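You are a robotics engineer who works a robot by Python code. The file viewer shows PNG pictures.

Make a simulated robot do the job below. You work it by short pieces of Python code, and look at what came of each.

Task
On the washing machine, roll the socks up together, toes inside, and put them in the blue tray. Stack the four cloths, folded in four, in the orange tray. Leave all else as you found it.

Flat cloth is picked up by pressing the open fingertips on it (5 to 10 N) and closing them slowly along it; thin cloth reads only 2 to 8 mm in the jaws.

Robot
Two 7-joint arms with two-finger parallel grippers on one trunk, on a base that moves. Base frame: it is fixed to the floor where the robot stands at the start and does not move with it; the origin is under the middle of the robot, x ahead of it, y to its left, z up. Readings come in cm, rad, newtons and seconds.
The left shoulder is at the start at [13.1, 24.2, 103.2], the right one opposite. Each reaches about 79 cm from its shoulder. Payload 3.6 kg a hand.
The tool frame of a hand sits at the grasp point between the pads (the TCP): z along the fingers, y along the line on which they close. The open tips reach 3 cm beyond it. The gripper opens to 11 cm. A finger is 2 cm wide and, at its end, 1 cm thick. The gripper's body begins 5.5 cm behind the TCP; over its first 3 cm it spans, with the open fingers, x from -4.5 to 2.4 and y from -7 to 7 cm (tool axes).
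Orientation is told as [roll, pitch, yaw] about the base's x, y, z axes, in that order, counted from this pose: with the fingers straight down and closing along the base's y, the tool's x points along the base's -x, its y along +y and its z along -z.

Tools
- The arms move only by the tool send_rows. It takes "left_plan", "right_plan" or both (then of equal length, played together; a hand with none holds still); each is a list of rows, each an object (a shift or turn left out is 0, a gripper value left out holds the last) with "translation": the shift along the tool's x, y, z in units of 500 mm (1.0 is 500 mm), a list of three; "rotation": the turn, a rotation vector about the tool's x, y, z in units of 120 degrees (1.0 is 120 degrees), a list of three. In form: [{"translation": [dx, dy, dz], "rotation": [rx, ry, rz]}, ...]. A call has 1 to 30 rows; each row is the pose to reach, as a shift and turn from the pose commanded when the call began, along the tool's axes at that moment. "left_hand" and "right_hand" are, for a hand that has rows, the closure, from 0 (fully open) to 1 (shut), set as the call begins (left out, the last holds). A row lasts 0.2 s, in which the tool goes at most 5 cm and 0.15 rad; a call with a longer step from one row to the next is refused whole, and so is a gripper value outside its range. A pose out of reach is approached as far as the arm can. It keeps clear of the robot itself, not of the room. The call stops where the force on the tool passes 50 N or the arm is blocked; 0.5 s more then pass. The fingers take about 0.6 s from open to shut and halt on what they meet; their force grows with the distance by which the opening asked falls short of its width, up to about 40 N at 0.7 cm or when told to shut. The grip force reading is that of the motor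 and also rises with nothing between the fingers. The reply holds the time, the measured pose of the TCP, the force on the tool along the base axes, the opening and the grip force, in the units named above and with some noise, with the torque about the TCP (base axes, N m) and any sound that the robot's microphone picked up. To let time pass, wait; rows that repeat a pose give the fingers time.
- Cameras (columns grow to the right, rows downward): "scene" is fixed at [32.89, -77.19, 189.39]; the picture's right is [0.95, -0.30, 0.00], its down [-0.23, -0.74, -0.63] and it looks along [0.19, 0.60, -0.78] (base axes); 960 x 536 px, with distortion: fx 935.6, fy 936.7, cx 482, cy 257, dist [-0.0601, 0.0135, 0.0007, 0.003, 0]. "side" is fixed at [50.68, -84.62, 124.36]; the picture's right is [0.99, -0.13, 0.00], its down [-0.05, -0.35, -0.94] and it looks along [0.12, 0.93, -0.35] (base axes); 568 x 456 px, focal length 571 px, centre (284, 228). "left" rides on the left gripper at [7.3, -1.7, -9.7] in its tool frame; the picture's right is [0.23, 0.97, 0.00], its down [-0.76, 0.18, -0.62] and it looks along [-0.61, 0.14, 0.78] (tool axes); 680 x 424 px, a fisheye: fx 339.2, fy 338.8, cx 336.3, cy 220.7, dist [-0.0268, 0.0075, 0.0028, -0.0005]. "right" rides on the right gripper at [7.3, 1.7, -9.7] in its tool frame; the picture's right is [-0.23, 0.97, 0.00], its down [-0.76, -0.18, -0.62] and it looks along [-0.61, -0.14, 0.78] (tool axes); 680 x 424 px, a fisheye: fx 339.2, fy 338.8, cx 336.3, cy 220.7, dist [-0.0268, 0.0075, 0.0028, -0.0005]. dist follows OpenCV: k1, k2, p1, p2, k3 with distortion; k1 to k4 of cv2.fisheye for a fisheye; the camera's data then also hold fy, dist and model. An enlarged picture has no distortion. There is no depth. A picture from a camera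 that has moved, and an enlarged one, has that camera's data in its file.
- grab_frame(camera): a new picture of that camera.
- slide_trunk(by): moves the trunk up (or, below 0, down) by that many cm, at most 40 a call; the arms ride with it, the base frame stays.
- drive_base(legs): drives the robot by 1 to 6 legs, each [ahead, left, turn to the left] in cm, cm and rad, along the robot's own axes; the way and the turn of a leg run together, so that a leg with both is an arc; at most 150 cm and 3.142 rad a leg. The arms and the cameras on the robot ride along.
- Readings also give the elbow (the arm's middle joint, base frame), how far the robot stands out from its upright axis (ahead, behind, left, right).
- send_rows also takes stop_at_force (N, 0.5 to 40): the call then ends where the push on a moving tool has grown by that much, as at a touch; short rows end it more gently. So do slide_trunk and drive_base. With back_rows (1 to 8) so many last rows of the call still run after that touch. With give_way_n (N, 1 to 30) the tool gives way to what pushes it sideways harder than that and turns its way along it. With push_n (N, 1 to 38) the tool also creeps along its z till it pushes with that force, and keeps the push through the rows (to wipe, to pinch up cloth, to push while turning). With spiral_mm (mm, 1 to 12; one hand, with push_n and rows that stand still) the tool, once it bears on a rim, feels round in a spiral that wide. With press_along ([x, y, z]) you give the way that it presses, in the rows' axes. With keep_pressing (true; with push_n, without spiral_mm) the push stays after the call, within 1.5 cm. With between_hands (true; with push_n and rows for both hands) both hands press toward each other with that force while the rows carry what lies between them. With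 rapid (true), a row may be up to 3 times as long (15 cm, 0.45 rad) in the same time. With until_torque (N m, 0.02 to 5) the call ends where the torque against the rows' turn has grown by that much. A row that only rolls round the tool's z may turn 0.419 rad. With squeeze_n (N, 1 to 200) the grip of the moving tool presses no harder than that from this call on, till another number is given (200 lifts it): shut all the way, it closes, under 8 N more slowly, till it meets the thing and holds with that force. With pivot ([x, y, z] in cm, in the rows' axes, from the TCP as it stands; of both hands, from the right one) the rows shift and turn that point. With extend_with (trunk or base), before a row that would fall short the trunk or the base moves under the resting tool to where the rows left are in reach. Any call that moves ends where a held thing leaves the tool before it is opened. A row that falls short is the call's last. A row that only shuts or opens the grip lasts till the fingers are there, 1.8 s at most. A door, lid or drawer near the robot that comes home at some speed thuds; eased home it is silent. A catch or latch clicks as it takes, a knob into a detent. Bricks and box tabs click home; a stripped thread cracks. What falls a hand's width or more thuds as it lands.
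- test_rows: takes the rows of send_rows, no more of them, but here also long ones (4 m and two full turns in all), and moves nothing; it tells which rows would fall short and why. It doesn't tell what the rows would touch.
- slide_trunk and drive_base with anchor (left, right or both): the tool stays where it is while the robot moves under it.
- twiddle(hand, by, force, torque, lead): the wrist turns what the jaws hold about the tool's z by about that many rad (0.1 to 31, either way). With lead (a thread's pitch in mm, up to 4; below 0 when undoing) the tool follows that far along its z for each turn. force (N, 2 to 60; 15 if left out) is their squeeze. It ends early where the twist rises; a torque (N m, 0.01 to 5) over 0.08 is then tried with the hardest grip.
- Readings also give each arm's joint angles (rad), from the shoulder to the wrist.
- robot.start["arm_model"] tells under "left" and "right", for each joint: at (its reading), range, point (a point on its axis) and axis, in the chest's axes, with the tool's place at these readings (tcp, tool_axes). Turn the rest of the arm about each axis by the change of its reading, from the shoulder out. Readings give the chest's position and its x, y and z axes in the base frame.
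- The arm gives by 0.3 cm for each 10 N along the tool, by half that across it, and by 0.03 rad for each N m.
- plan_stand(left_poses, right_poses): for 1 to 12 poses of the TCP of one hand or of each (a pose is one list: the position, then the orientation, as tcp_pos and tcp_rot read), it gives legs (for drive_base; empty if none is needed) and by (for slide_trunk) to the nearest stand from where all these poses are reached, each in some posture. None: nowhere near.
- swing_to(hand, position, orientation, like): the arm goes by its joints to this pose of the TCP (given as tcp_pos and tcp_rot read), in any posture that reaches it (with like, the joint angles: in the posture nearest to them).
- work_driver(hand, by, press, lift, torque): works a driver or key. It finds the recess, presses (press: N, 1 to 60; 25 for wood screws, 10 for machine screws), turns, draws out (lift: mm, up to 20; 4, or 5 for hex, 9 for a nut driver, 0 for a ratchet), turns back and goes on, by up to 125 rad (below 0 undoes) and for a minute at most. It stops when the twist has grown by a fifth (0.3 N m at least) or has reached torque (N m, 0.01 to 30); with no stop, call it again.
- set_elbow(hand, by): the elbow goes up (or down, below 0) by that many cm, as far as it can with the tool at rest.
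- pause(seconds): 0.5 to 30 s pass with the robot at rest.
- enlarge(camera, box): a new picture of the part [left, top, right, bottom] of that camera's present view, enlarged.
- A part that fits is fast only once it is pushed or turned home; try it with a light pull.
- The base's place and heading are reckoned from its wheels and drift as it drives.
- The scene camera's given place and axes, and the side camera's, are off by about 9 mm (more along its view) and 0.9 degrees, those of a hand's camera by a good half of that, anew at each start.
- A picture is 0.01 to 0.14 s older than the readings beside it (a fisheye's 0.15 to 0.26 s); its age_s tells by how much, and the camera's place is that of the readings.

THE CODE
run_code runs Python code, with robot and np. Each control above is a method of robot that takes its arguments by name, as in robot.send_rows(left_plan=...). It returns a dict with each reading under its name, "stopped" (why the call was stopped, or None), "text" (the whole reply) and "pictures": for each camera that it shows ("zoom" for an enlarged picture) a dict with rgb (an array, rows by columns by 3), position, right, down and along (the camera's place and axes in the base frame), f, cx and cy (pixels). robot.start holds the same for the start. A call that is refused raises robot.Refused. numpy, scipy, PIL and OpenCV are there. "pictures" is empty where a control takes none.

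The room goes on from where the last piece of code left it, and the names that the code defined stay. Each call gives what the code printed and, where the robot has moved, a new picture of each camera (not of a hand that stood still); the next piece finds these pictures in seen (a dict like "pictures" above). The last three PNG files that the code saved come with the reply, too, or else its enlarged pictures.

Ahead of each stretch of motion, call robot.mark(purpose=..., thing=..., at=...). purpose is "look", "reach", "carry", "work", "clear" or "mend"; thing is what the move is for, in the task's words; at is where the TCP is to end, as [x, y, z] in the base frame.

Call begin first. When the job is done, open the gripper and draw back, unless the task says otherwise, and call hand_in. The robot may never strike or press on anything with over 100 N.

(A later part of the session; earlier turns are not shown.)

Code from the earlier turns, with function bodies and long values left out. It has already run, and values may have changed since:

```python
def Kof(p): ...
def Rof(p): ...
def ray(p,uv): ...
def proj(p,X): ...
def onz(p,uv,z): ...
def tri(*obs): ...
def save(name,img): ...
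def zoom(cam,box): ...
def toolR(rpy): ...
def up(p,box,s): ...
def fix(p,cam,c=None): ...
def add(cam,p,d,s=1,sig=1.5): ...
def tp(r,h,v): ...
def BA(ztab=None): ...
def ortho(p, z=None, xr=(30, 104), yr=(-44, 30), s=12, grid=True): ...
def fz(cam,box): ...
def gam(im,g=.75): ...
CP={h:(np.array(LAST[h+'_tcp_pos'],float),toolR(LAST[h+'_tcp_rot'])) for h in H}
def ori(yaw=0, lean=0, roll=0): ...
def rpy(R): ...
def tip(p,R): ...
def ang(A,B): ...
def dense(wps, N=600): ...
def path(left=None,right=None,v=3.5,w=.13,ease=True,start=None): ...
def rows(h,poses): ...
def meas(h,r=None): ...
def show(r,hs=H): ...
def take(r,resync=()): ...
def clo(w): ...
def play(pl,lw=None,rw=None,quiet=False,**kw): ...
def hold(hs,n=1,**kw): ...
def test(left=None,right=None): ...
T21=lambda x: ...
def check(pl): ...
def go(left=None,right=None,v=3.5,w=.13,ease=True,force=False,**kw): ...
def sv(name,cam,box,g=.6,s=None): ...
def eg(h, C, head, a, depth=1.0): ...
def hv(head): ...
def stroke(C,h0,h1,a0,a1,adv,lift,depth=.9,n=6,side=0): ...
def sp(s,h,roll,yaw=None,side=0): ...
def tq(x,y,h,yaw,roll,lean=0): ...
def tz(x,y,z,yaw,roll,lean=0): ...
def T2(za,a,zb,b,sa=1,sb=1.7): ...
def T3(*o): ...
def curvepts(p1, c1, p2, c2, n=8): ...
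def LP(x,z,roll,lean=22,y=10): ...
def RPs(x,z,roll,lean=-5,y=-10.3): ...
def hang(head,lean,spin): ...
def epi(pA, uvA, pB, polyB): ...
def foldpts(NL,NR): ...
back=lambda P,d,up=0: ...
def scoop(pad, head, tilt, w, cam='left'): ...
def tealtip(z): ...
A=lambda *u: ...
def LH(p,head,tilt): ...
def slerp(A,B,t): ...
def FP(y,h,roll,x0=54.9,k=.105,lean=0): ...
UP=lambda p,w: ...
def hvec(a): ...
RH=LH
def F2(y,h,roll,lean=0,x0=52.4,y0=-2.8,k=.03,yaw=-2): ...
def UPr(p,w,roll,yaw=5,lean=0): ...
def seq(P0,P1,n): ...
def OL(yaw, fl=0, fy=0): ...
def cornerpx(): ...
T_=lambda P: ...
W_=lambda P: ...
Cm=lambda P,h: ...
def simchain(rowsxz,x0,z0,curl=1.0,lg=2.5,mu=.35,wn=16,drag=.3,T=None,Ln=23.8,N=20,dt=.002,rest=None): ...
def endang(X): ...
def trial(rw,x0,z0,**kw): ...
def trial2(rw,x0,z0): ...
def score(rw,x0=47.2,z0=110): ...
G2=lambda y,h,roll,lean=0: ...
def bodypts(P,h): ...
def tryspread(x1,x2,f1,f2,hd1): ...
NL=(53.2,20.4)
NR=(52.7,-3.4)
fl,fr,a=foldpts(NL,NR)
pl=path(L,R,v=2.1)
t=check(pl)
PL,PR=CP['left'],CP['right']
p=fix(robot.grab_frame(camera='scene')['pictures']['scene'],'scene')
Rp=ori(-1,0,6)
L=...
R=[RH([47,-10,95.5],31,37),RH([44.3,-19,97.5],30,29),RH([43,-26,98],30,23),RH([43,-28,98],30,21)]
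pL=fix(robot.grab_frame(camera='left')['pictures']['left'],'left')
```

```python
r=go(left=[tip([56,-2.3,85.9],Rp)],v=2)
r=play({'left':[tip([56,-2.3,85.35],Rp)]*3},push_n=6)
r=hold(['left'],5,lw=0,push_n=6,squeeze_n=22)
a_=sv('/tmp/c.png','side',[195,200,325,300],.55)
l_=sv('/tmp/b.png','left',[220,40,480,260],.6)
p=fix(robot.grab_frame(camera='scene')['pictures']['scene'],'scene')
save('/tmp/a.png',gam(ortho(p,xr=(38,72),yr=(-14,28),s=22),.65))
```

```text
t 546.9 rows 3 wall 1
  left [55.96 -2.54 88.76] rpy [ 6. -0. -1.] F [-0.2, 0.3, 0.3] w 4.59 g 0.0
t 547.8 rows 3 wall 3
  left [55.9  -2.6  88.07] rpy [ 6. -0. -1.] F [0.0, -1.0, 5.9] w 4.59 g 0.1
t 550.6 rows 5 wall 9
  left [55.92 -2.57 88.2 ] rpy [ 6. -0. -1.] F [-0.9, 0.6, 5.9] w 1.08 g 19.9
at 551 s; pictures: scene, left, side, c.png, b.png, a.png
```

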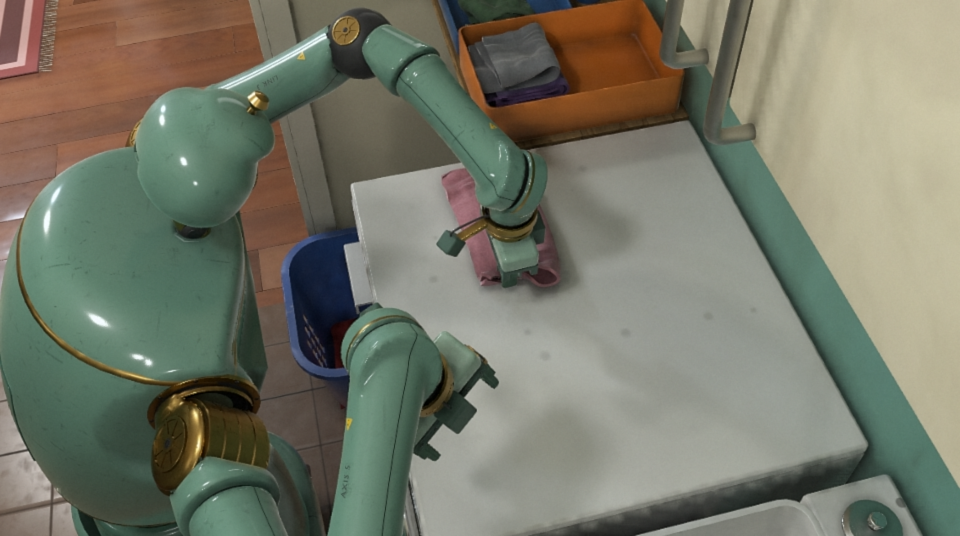

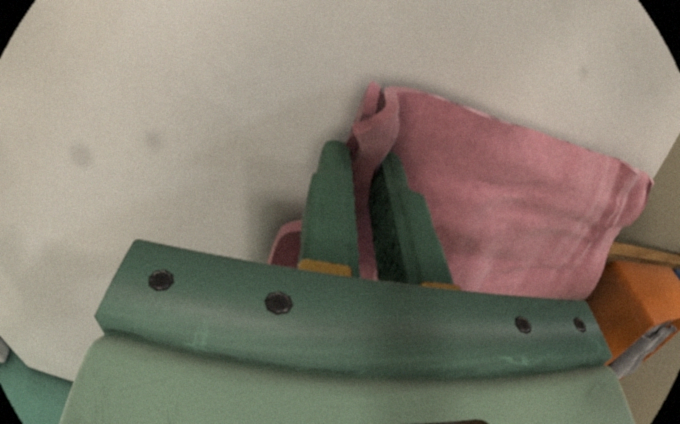

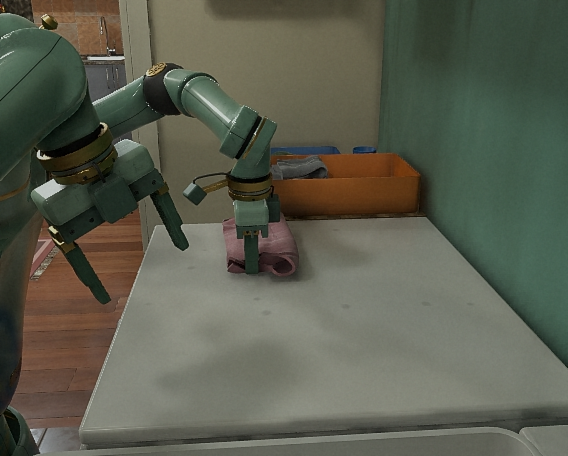

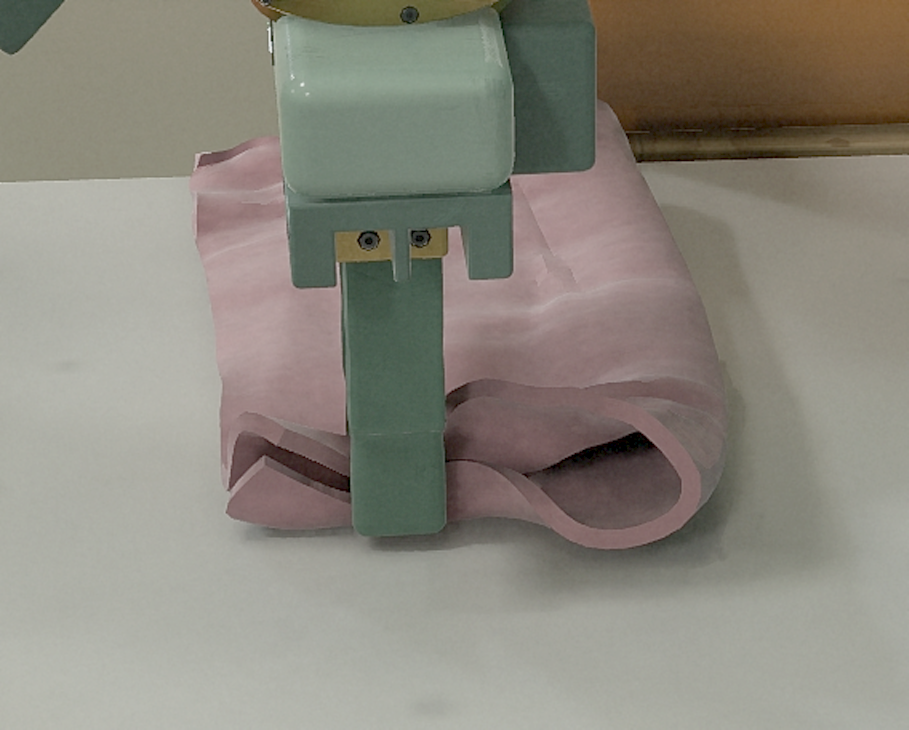

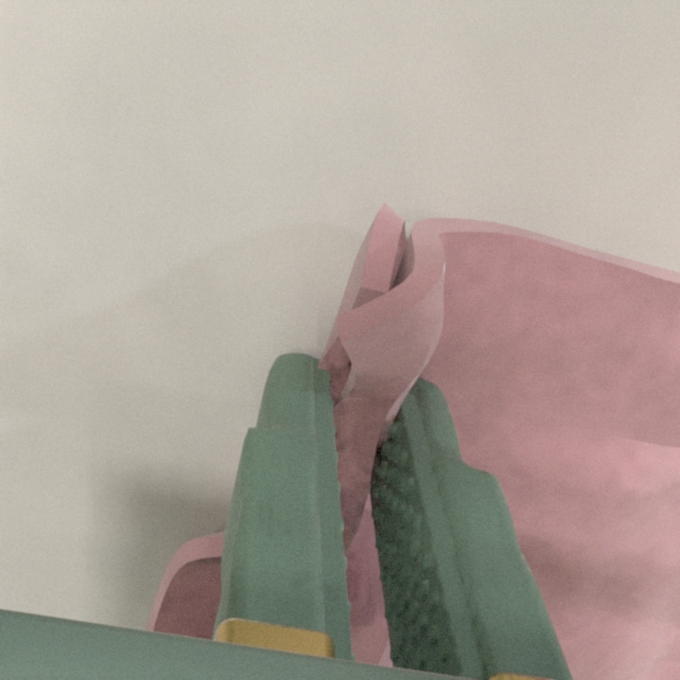

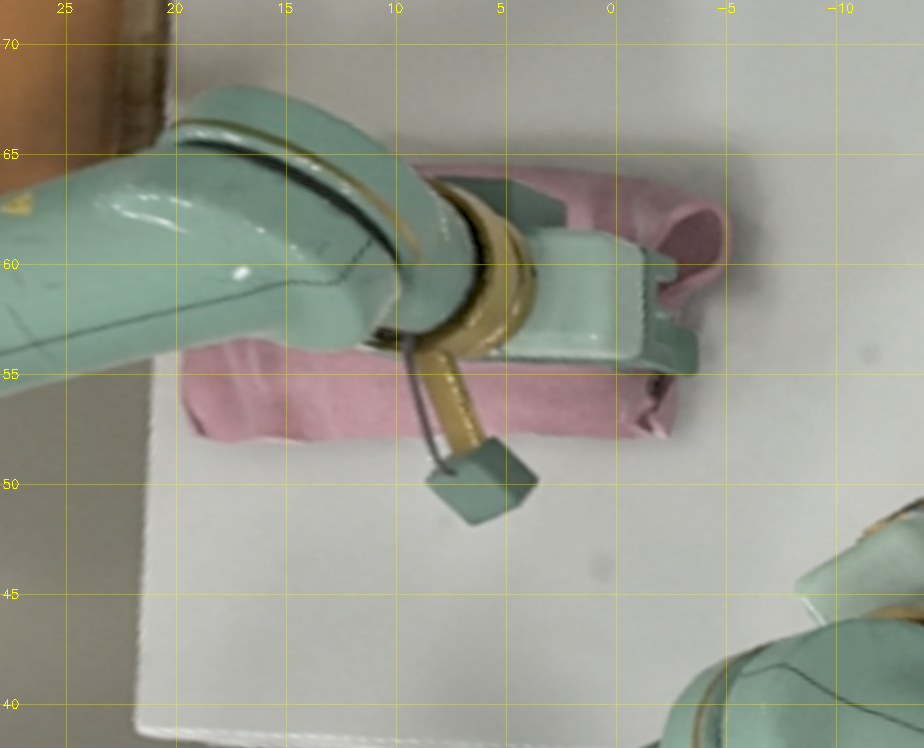

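```python
y0=-2.3
G2=lambda y,h,roll,lean=0: F2(y,h,roll,lean,x0=55.9,y0=y0,k=0,yaw=0)
L=[G2(y0+1,4.5,10),G2(y0+4,8.8,4),G2(y0+8.6,10.2,-14,2),G2(y0+13.2,7.9,-30,3),G2(13.7,5.5,-38,4),G2(15.3,3.1,-43,4)]
robot.mark(purpose='work',thing='pink cloth',at=L[-1][0].round(1).tolist())
r=go(left=L,v=2.2)
a_=sv('/tmp/a.png','side',[195,180,325,290],.55)
l_=sv('/tmp/b.png','left',[220,10,520,260],.6)
```

```text
t 554.1 rows 15 wall 12
  left [55.79 17.37 90.29] rpy [-43.  -4.   0.] F [-0.2, 0.0, 0.0] w 0.53 g 19.8
at 554 s; pictures: scene, left, side, a.png, b.png
```

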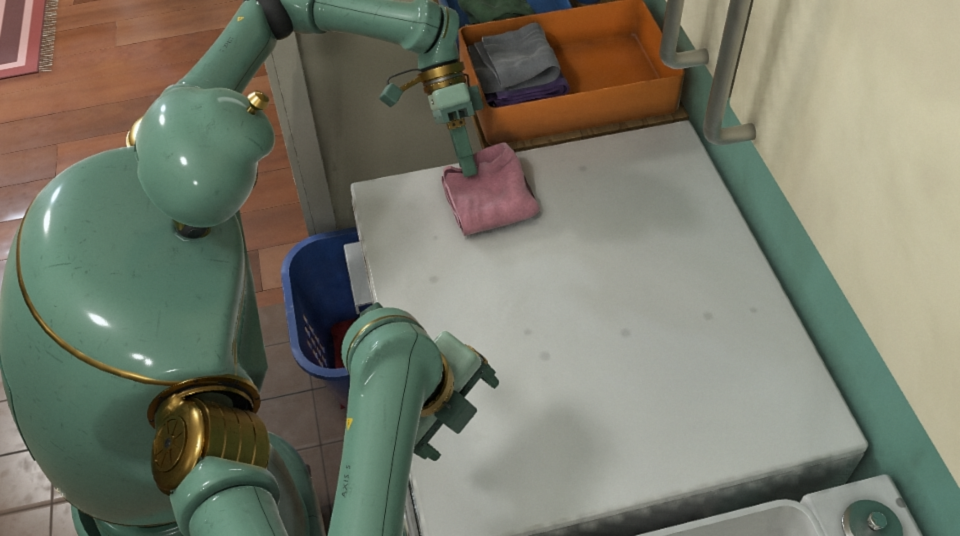

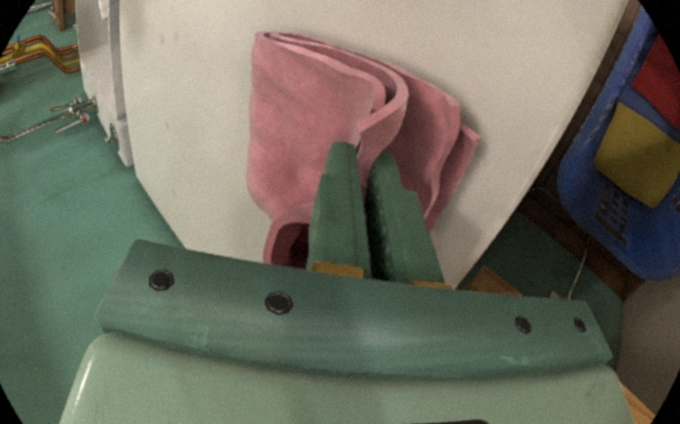

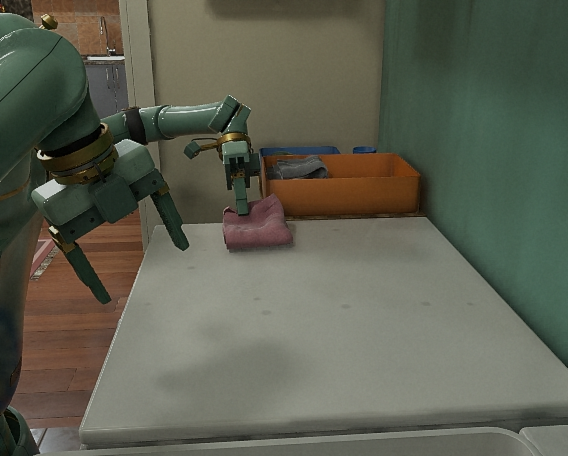

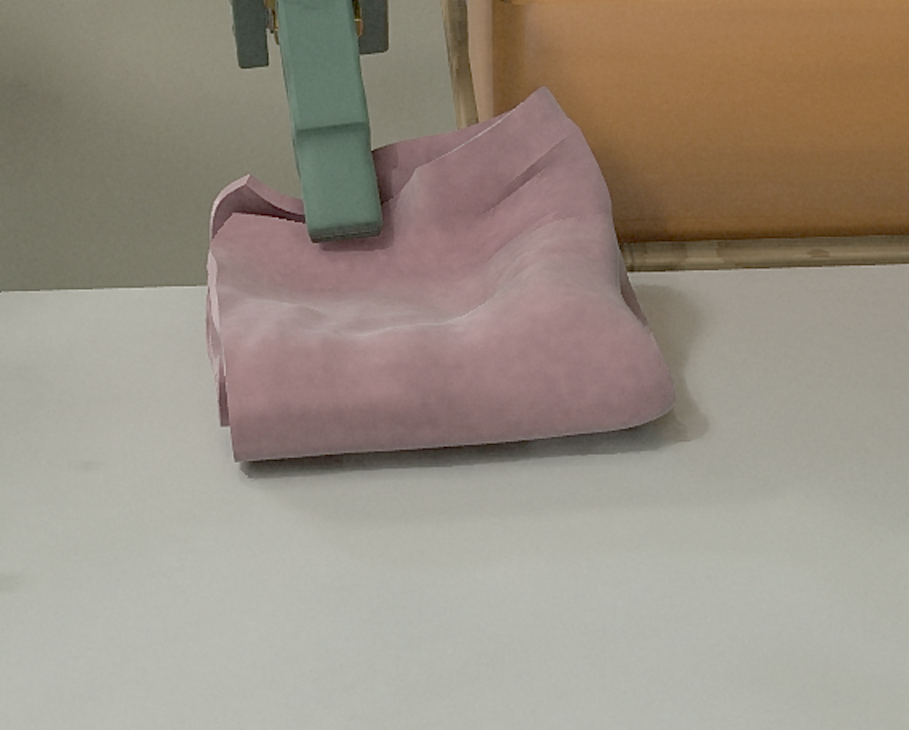

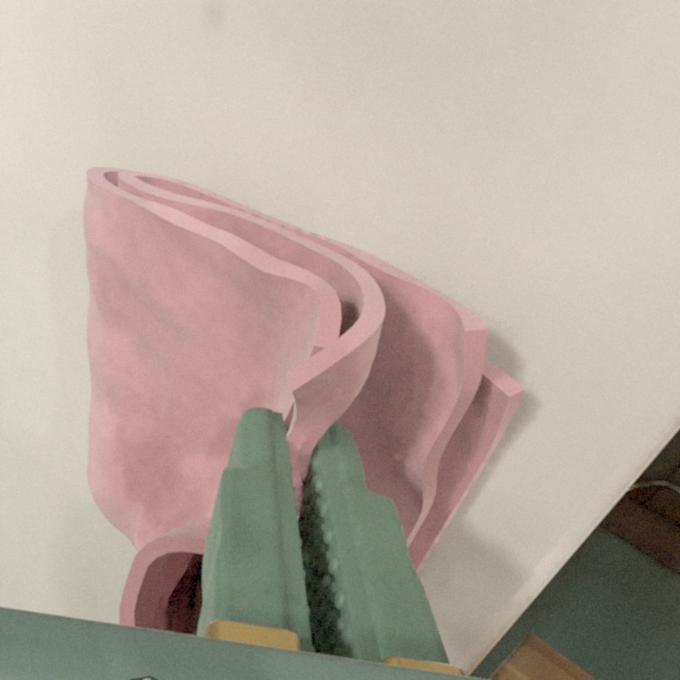

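```python
r=play({'left':[G2(16.1,2.8,-44,4)]})
robot.mark(purpose='clear',thing='pink cloth',at=G2(21,5.6,-48,2)[0].round(1).tolist())
r=play({'left':[G2(16.4,3.1,-44,4),G2(17.2,3.6,-44,4)]},lw=3.6,squeeze_n=200)
r=go(left=[F2(21.3,5.6,-48,2,x0=55.2,k=0,yaw=7)],v=2,lw=7.0)
p=fix(robot.grab_frame(camera='scene')['pictures']['scene'],'scene')
save('/tmp/c.png',gam(ortho(p,z=86.5,xr=(44,70),yr=(-2,28),s=28),.65))
a_=sv('/tmp/a.png','side',[195,180,325,290],.55)
l_=sv('/tmp/b.png','left',[170,0,470,260],.6)
```

```text
t 554.8 rows 1 wall 2
  left [55.8  18.21 89.95] rpy [-44.  -4.  -0.] F [-0.2, 0.0, -0.2] w 0.53 g 20.0
t 555.5 rows 2 wall 2
  left [55.8  19.3  90.73] rpy [-44.  -4.  -0.] F [-0.1, 0.2, -0.2] w 3.63 g 0.1
t 556.8 rows 4 wall 3
  left [54.91 23.51 92.62] rpy [-48.  -2.   7.] F [-0.1, 0.1, -0.4] w 7.01 g 0.1
at 557 s; pictures: scene, left, side, c.png, a.png, b.png
```

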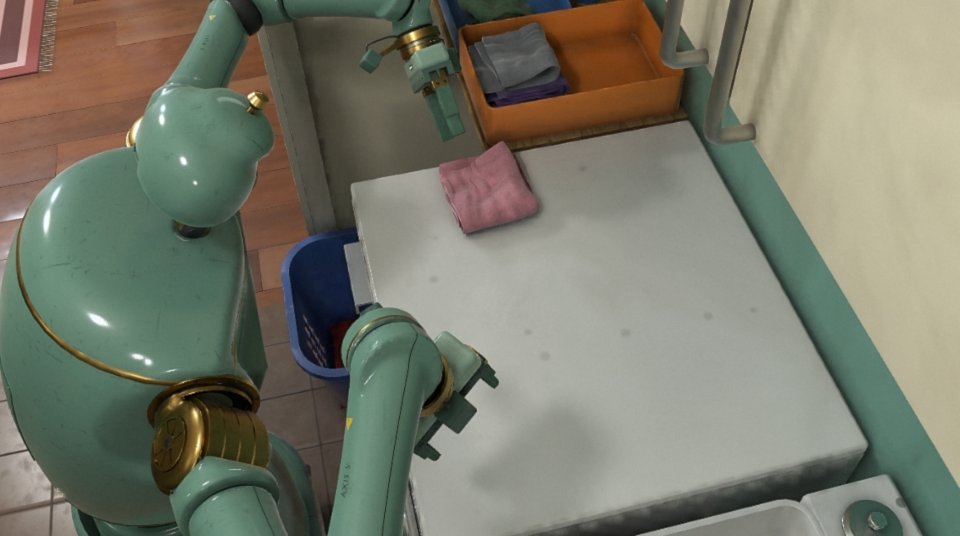

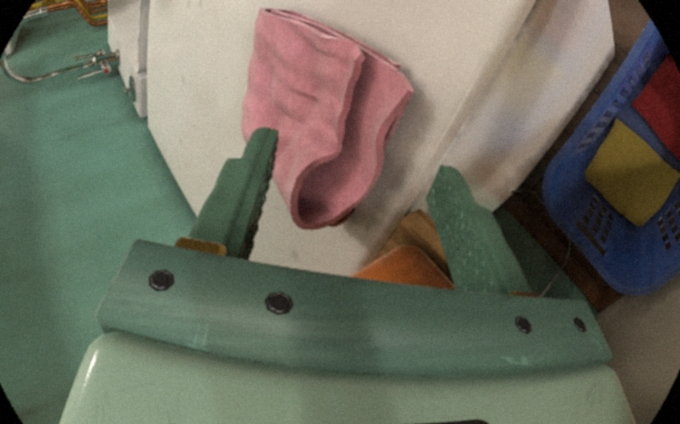

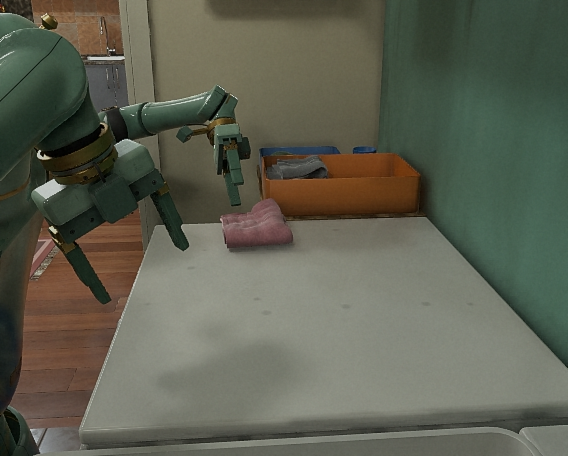

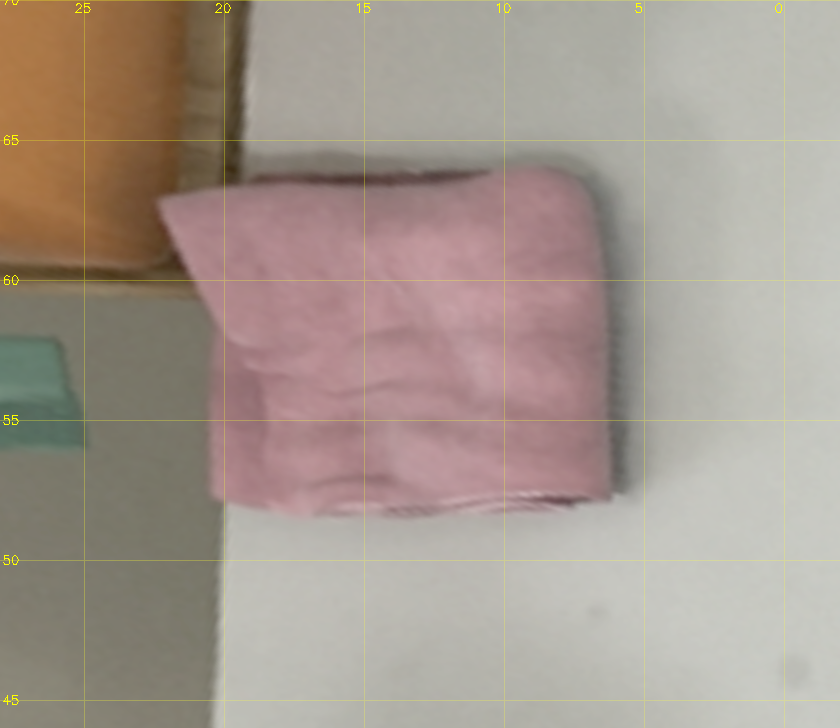

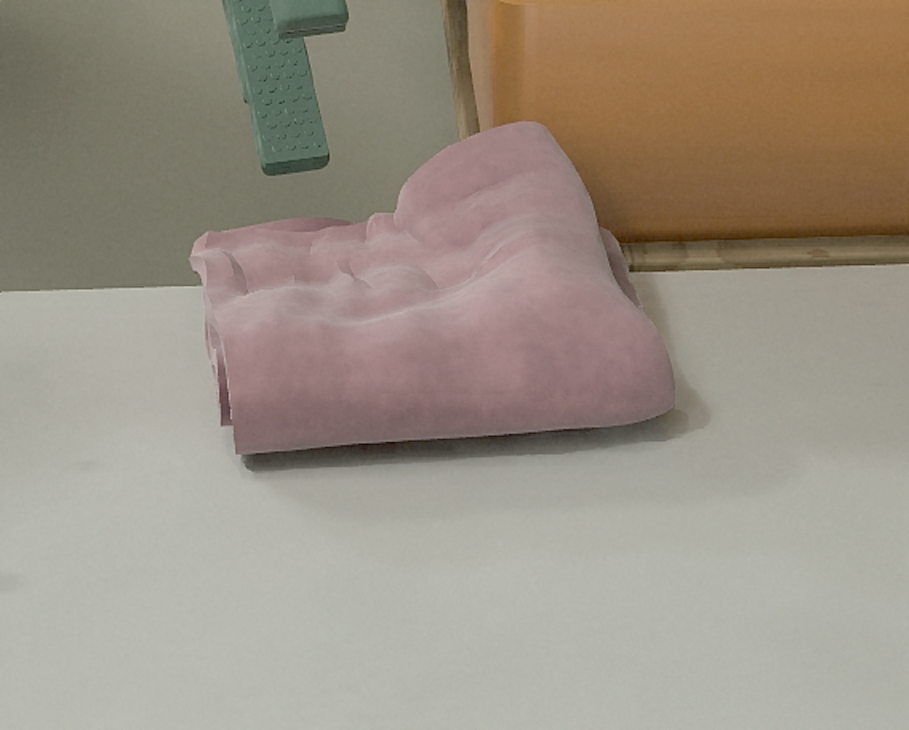

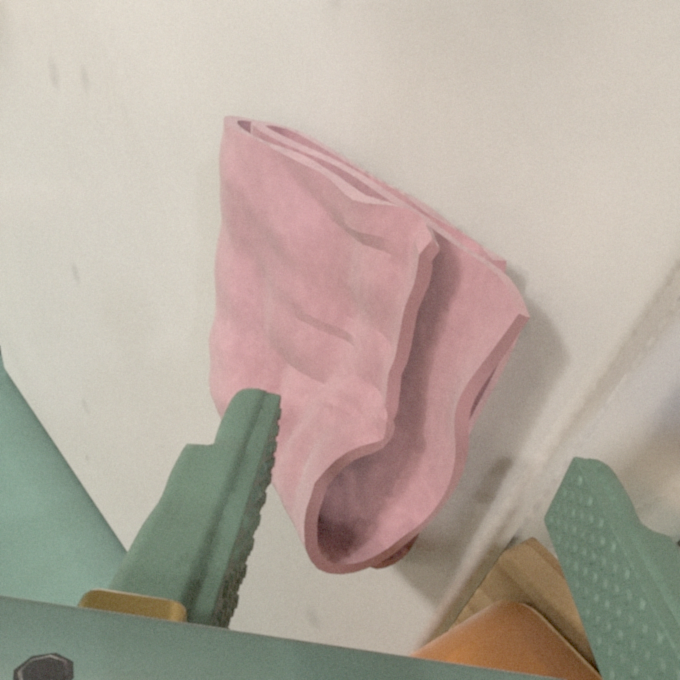

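```python
for uv,z in (((437,245),88),((528,316),86.6),((505,262),86.2)): print(onz(l_,uv,z))
print(tri((l_,(435,243)),(a_,(205/1.6,236/1.6))))
print('top edge mid',onz(l_,(408,330),87.7),'low edge',onz(l_,(478,410),85.3))
pc=fix(seen['left'],'left'); print('shelf corner',onz(l_,(528,538),84.8),'tray',onz(l_,(510,603),86))
```

```text
[[51.87 17.62 88.  ]]
[[52.56 20.11 86.6 ]]
[[51.91 18.53 86.2 ]]
(array([51.97, 17.23, 87.64]), array([0.02, 0.02]))
top edge mid [[54.38 17.3  87.7 ]] low edge [[56.39 19.11 85.3 ]]
shelf corner [[59.23 22.69 84.8 ]] tray [[60.82 23.8  86.  ]]
at 557 s; pictures: none, as the robot has not moved
```

```python
robot.mark(purpose='reach',thing='pink cloth',at=UPr([50.7,21,86.5],1.2,-50)[0].round(1).tolist())
W=9.5
U=lambda p,w,roll: UPr(p,w,roll,yaw=8)
pl=path([U([54.9,16.6,90.5],W,-44),U([54.6,15.5,88],W,-43),U([54.6,15.3,86.4],W,-43)],v=1.8)
st={'left':pl['left'][-1]}
pl['left']+=path([U([52.5,17.4,86.35],W,-45),U([50.7,20.8,86.3],W,-49)],v=1.4,start=st)['left']
assert not check(pl)
r=play(pl,lw=W)
l_=sv('/tmp/b.png','left',[130,20,500,280],.6)
a_=sv('/tmp/a.png','side',[170,180,300,290],.55)
```

```text
t 559.7 rows 12 wall 6
  left [50.03 26.2  84.87] rpy [-49.  -0.   8.] F [0.3, -0.8, 1.3] w 9.55 g 0.6
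at 560 s; pictures: scene, left, side, b.png, a.png
```

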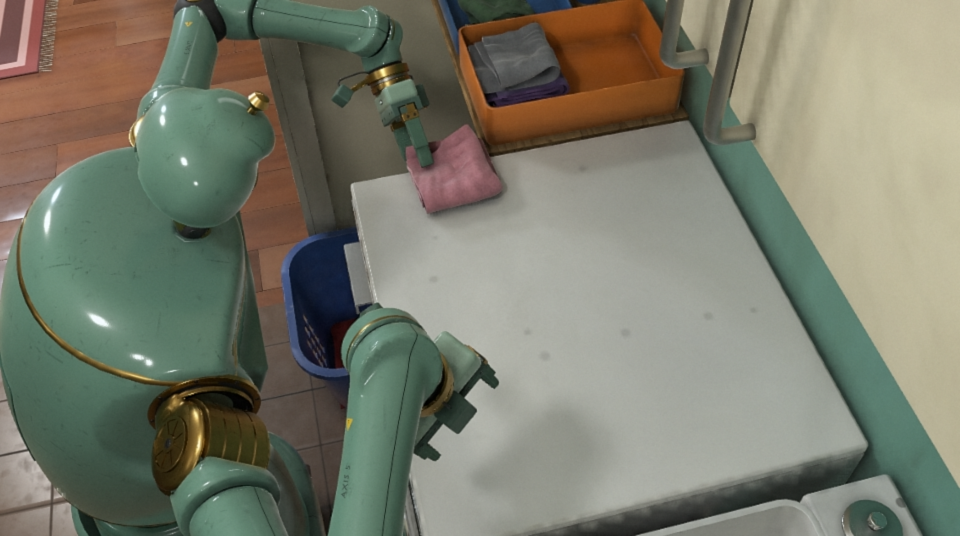

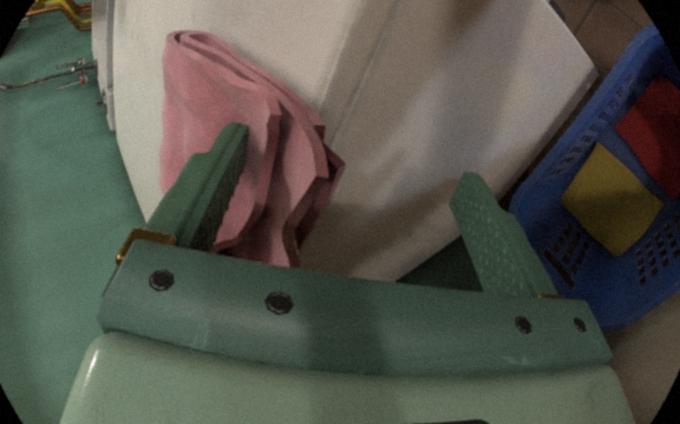

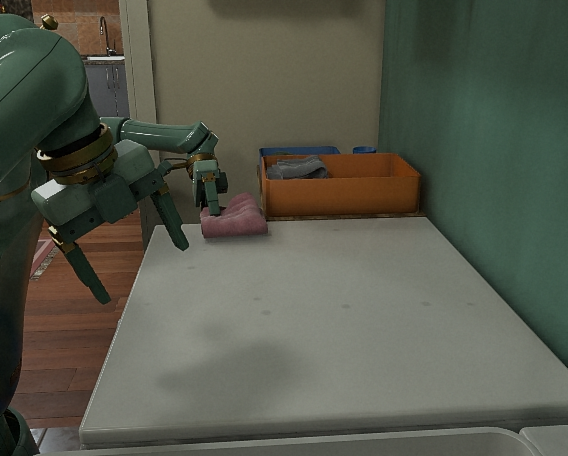

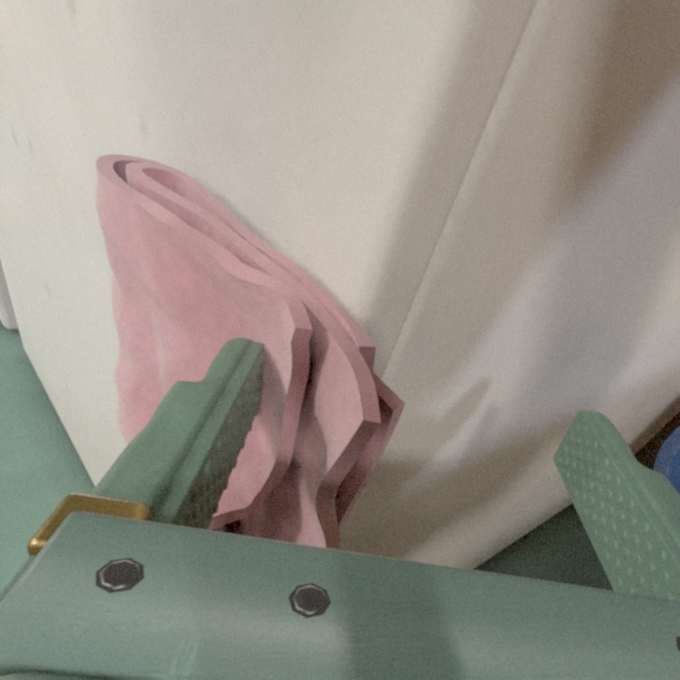

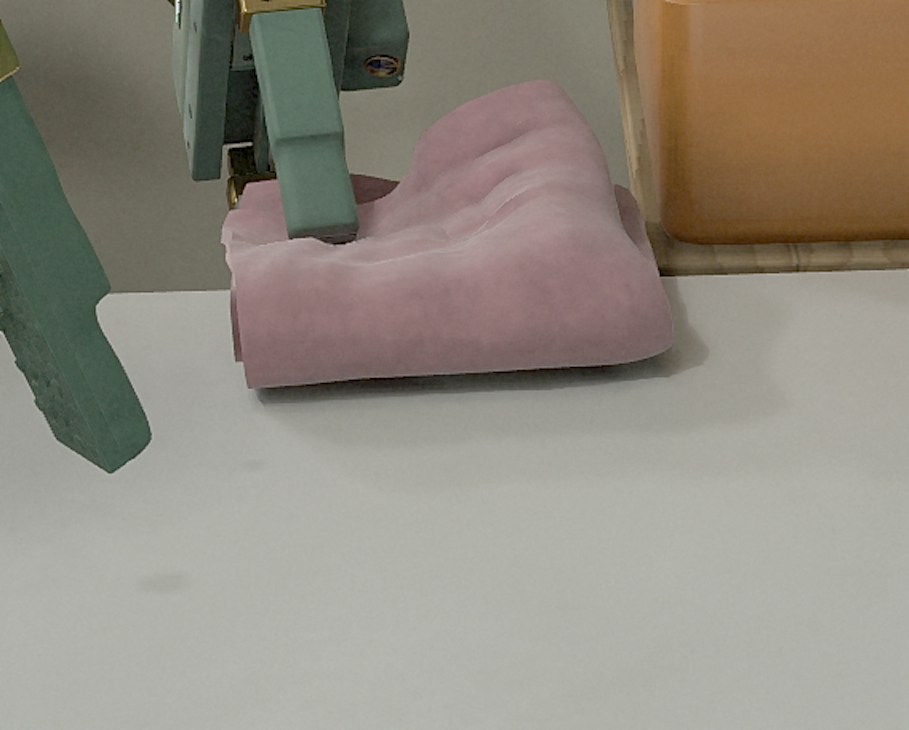

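```python
ws=np.linspace(9.5,1.15,17)[1:]; n=len(ws)-1
pl={'left':[U([50.7,20.8+.3*i/n,86.33+.25*i/n],w,-49.5) for i,w in enumerate(ws)]}
pl['left']+=[pl['left'][-1]]*2
r=play(pl,lw=0,squeeze_n=22)
l_=sv('/tmp/b.png','left',[250,30,470,250],.6,1.3)
a_=sv('/tmp/a.png','side',[240,110,380,220],.5)
c_=sv('/tmp/c.png','scene',[455,5,605,115],.55)
```

```text
t 563.8 rows 18 wall 12
  left [50.38 23.73 88.17] rpy [-49.   0.   8.] F [0.0, -0.1, 0.9] w 1.05 g 20.1
at 564 s; pictures: scene, left, side, b.png, a.png, c.png
```

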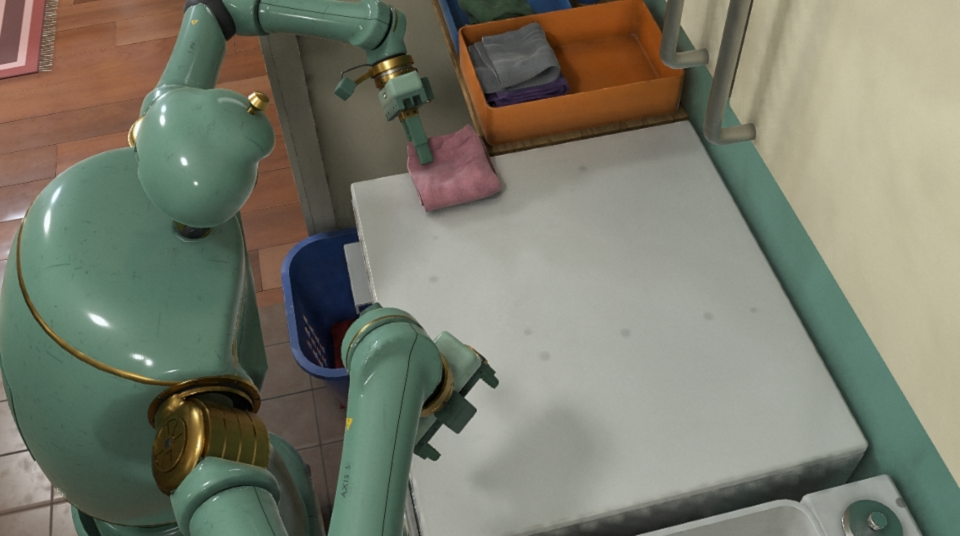

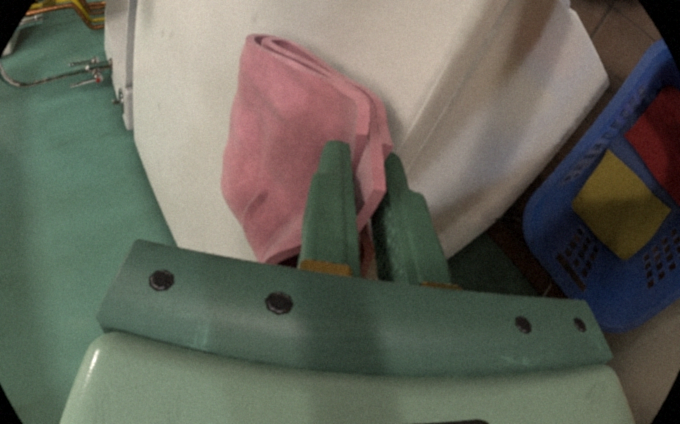

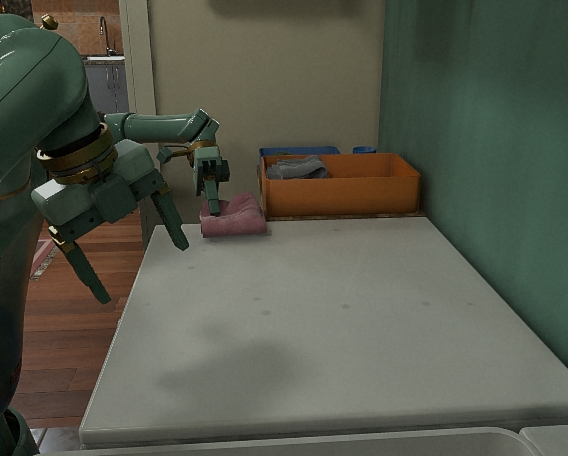

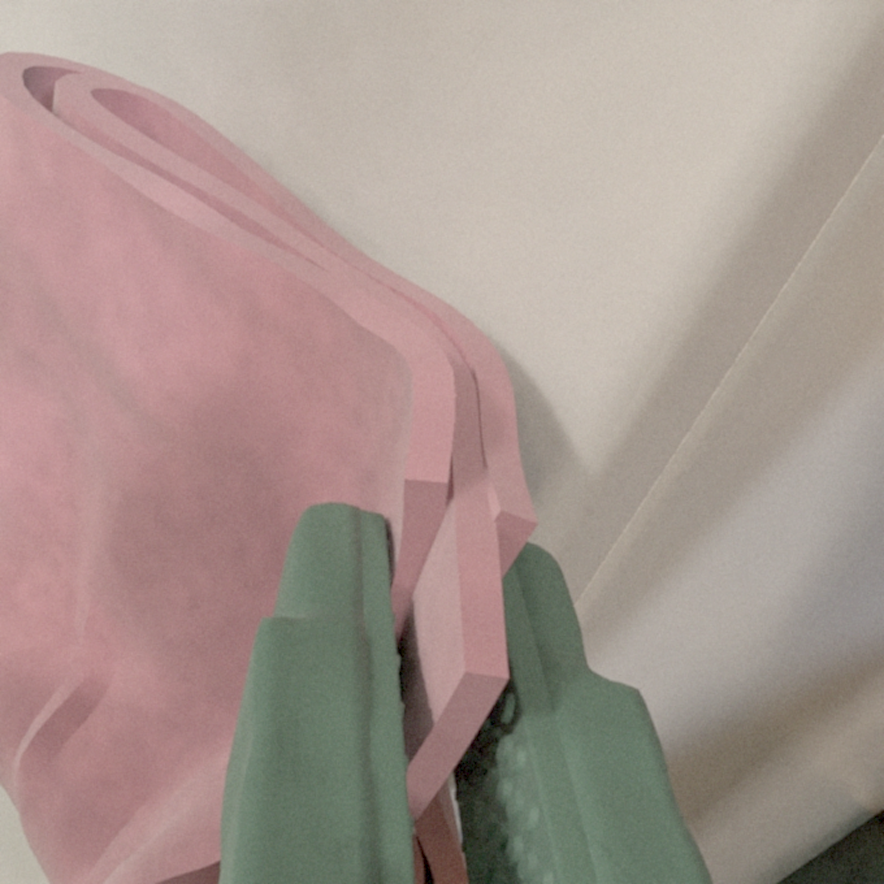

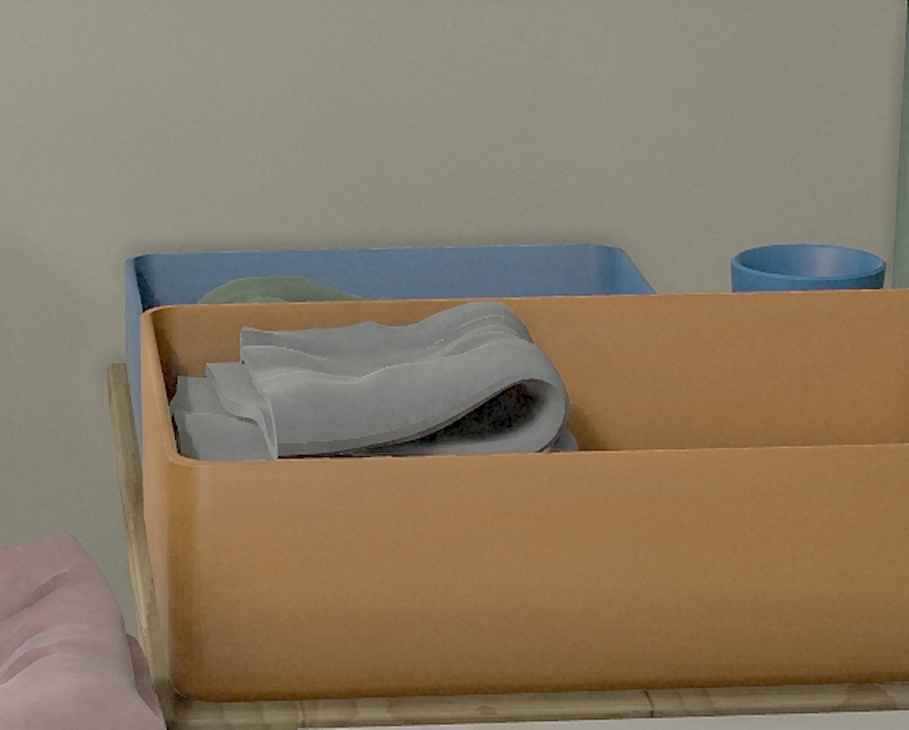

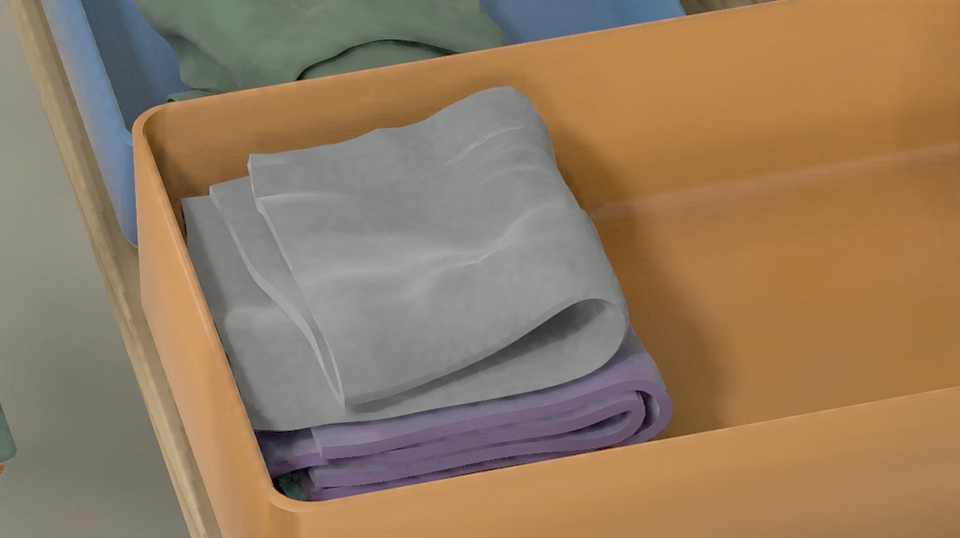

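```python
print(CP)
p1=sv('/tmp/a.png','side',[150,110,400,290],.6)
p2=sv('/tmp/c.png','scene',[400,0,640,160],.55)
```

```text
{'left': (array([50.33, 23.73, 88.09]), array([[-0.99, -0.09,  0.11],
       [-0.14,  0.64, -0.75],
       [ 0.  , -0.76, -0.65]])), 'right': (array([ 42.07, -28.54, 100.8 ]), array([[-0.5 ,  0.81,  0.31],
       [ 0.87,  0.47,  0.18],
       [ 0.  ,  0.36, -0.93]]))}
at 564 s; pictures: a.png, c.png
```

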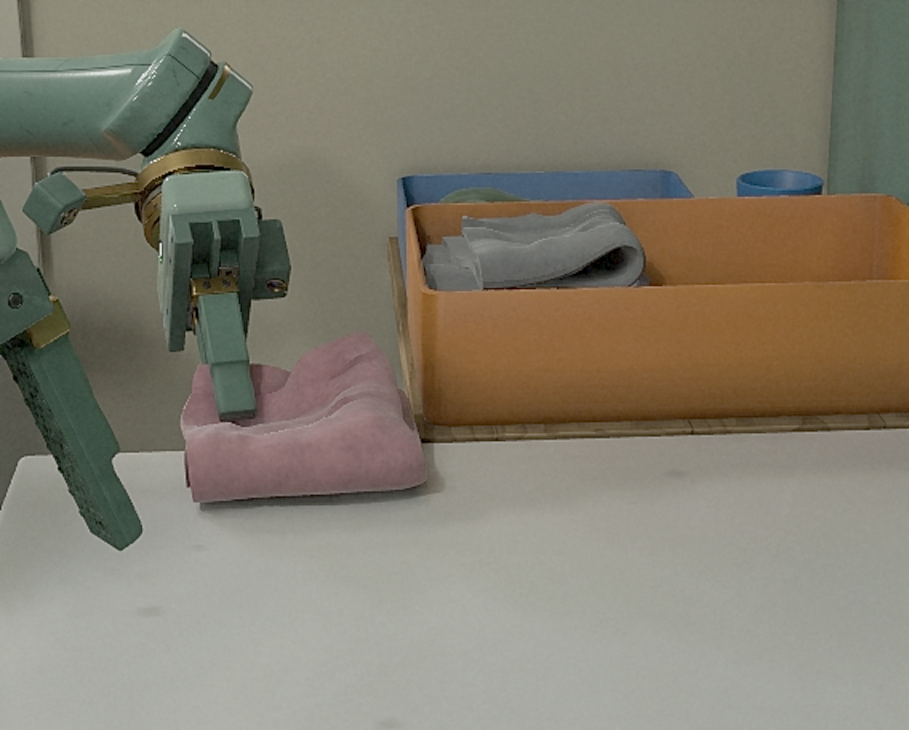

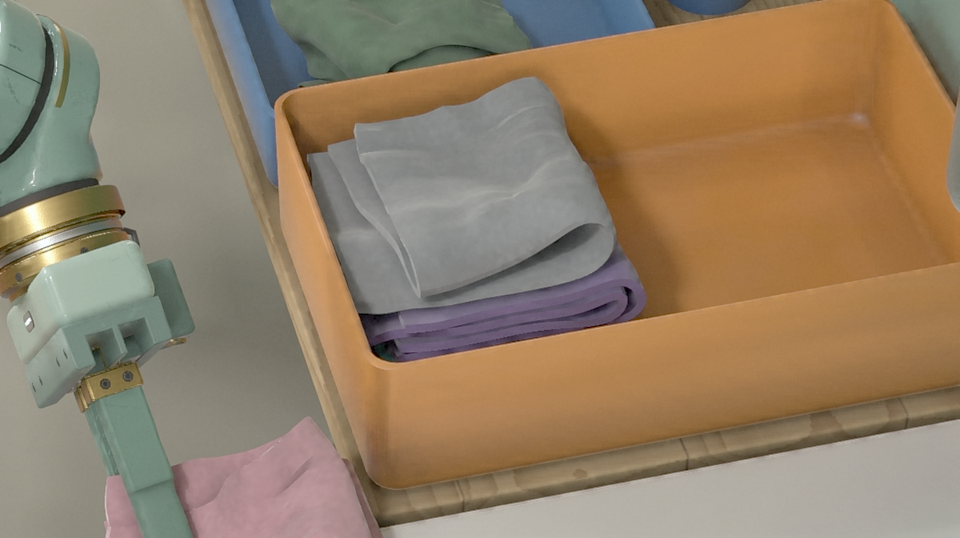

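```python
def mk(dz,fl):
    return [tip([50.5,21.5,87.6],ori(8,0,-49)),tip([50.3,20.5,91],ori(6,2,-41)),tip([50.5,18,96],ori(5,6,-27)),
     tip([52,16.5,102.5],OL(18,15,-17)),tip([58.5,19.5,105.6+dz],OL(48,fl-2,-8)),tip([67.5,27.5,105.8+dz],OL(78,fl,3)),tip([71.5,30.8,104.2+dz],OL(90,fl,8))]
for dz in (1,2,3):
    for fl in (20,24,28):
        print(dz,fl,check(path(left=mk(dz,fl))))
```

```text
1 20 None
1 24 None
1 28 None
2 20 None
2 24 None
2 28 None
3 20 None
3 24 None
3 28 None
at 564 s; pictures: scene, side
```

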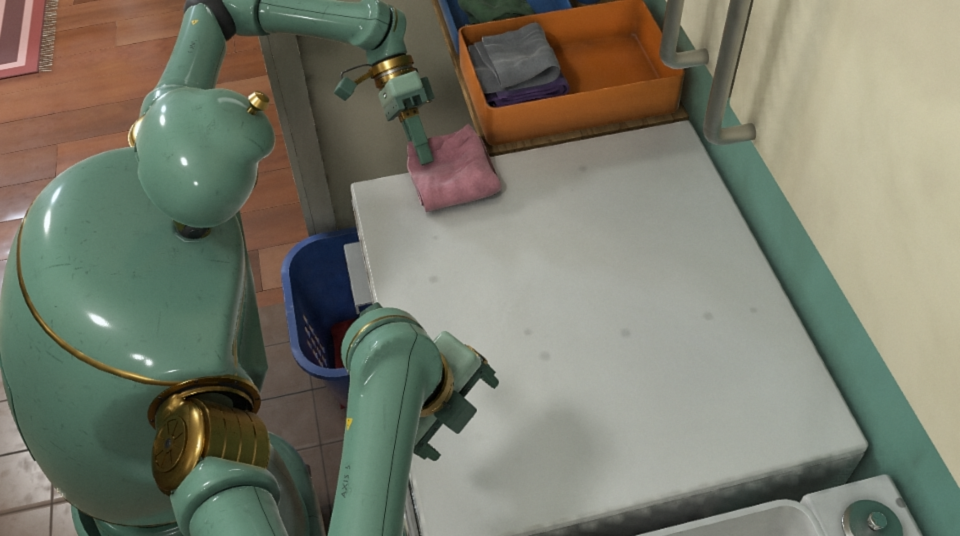

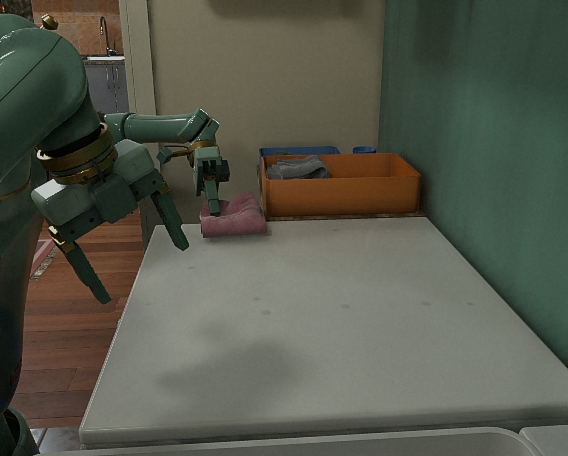

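```python
W=mk(3,20)
robot.mark(purpose='carry',thing='pink cloth',at=[float(x) for x in W[-1][0]])
r=go(left=W,v=2.6,w=.11)
a=sv('/tmp/a.png','side',[220,60,380,220],.55)
c=sv('/tmp/c.png','scene',[420,0,620,130],.55)
```

```text
t 568.3 rows 21 wall 18
  left [ 70.54  30.21 110.08] rpy [-20.  -8.  92.] F [-0.1, 0.3, -0.1] w 0.99 g 20.6
at 569 s; pictures: scene, left, side, a.png, c.png
```

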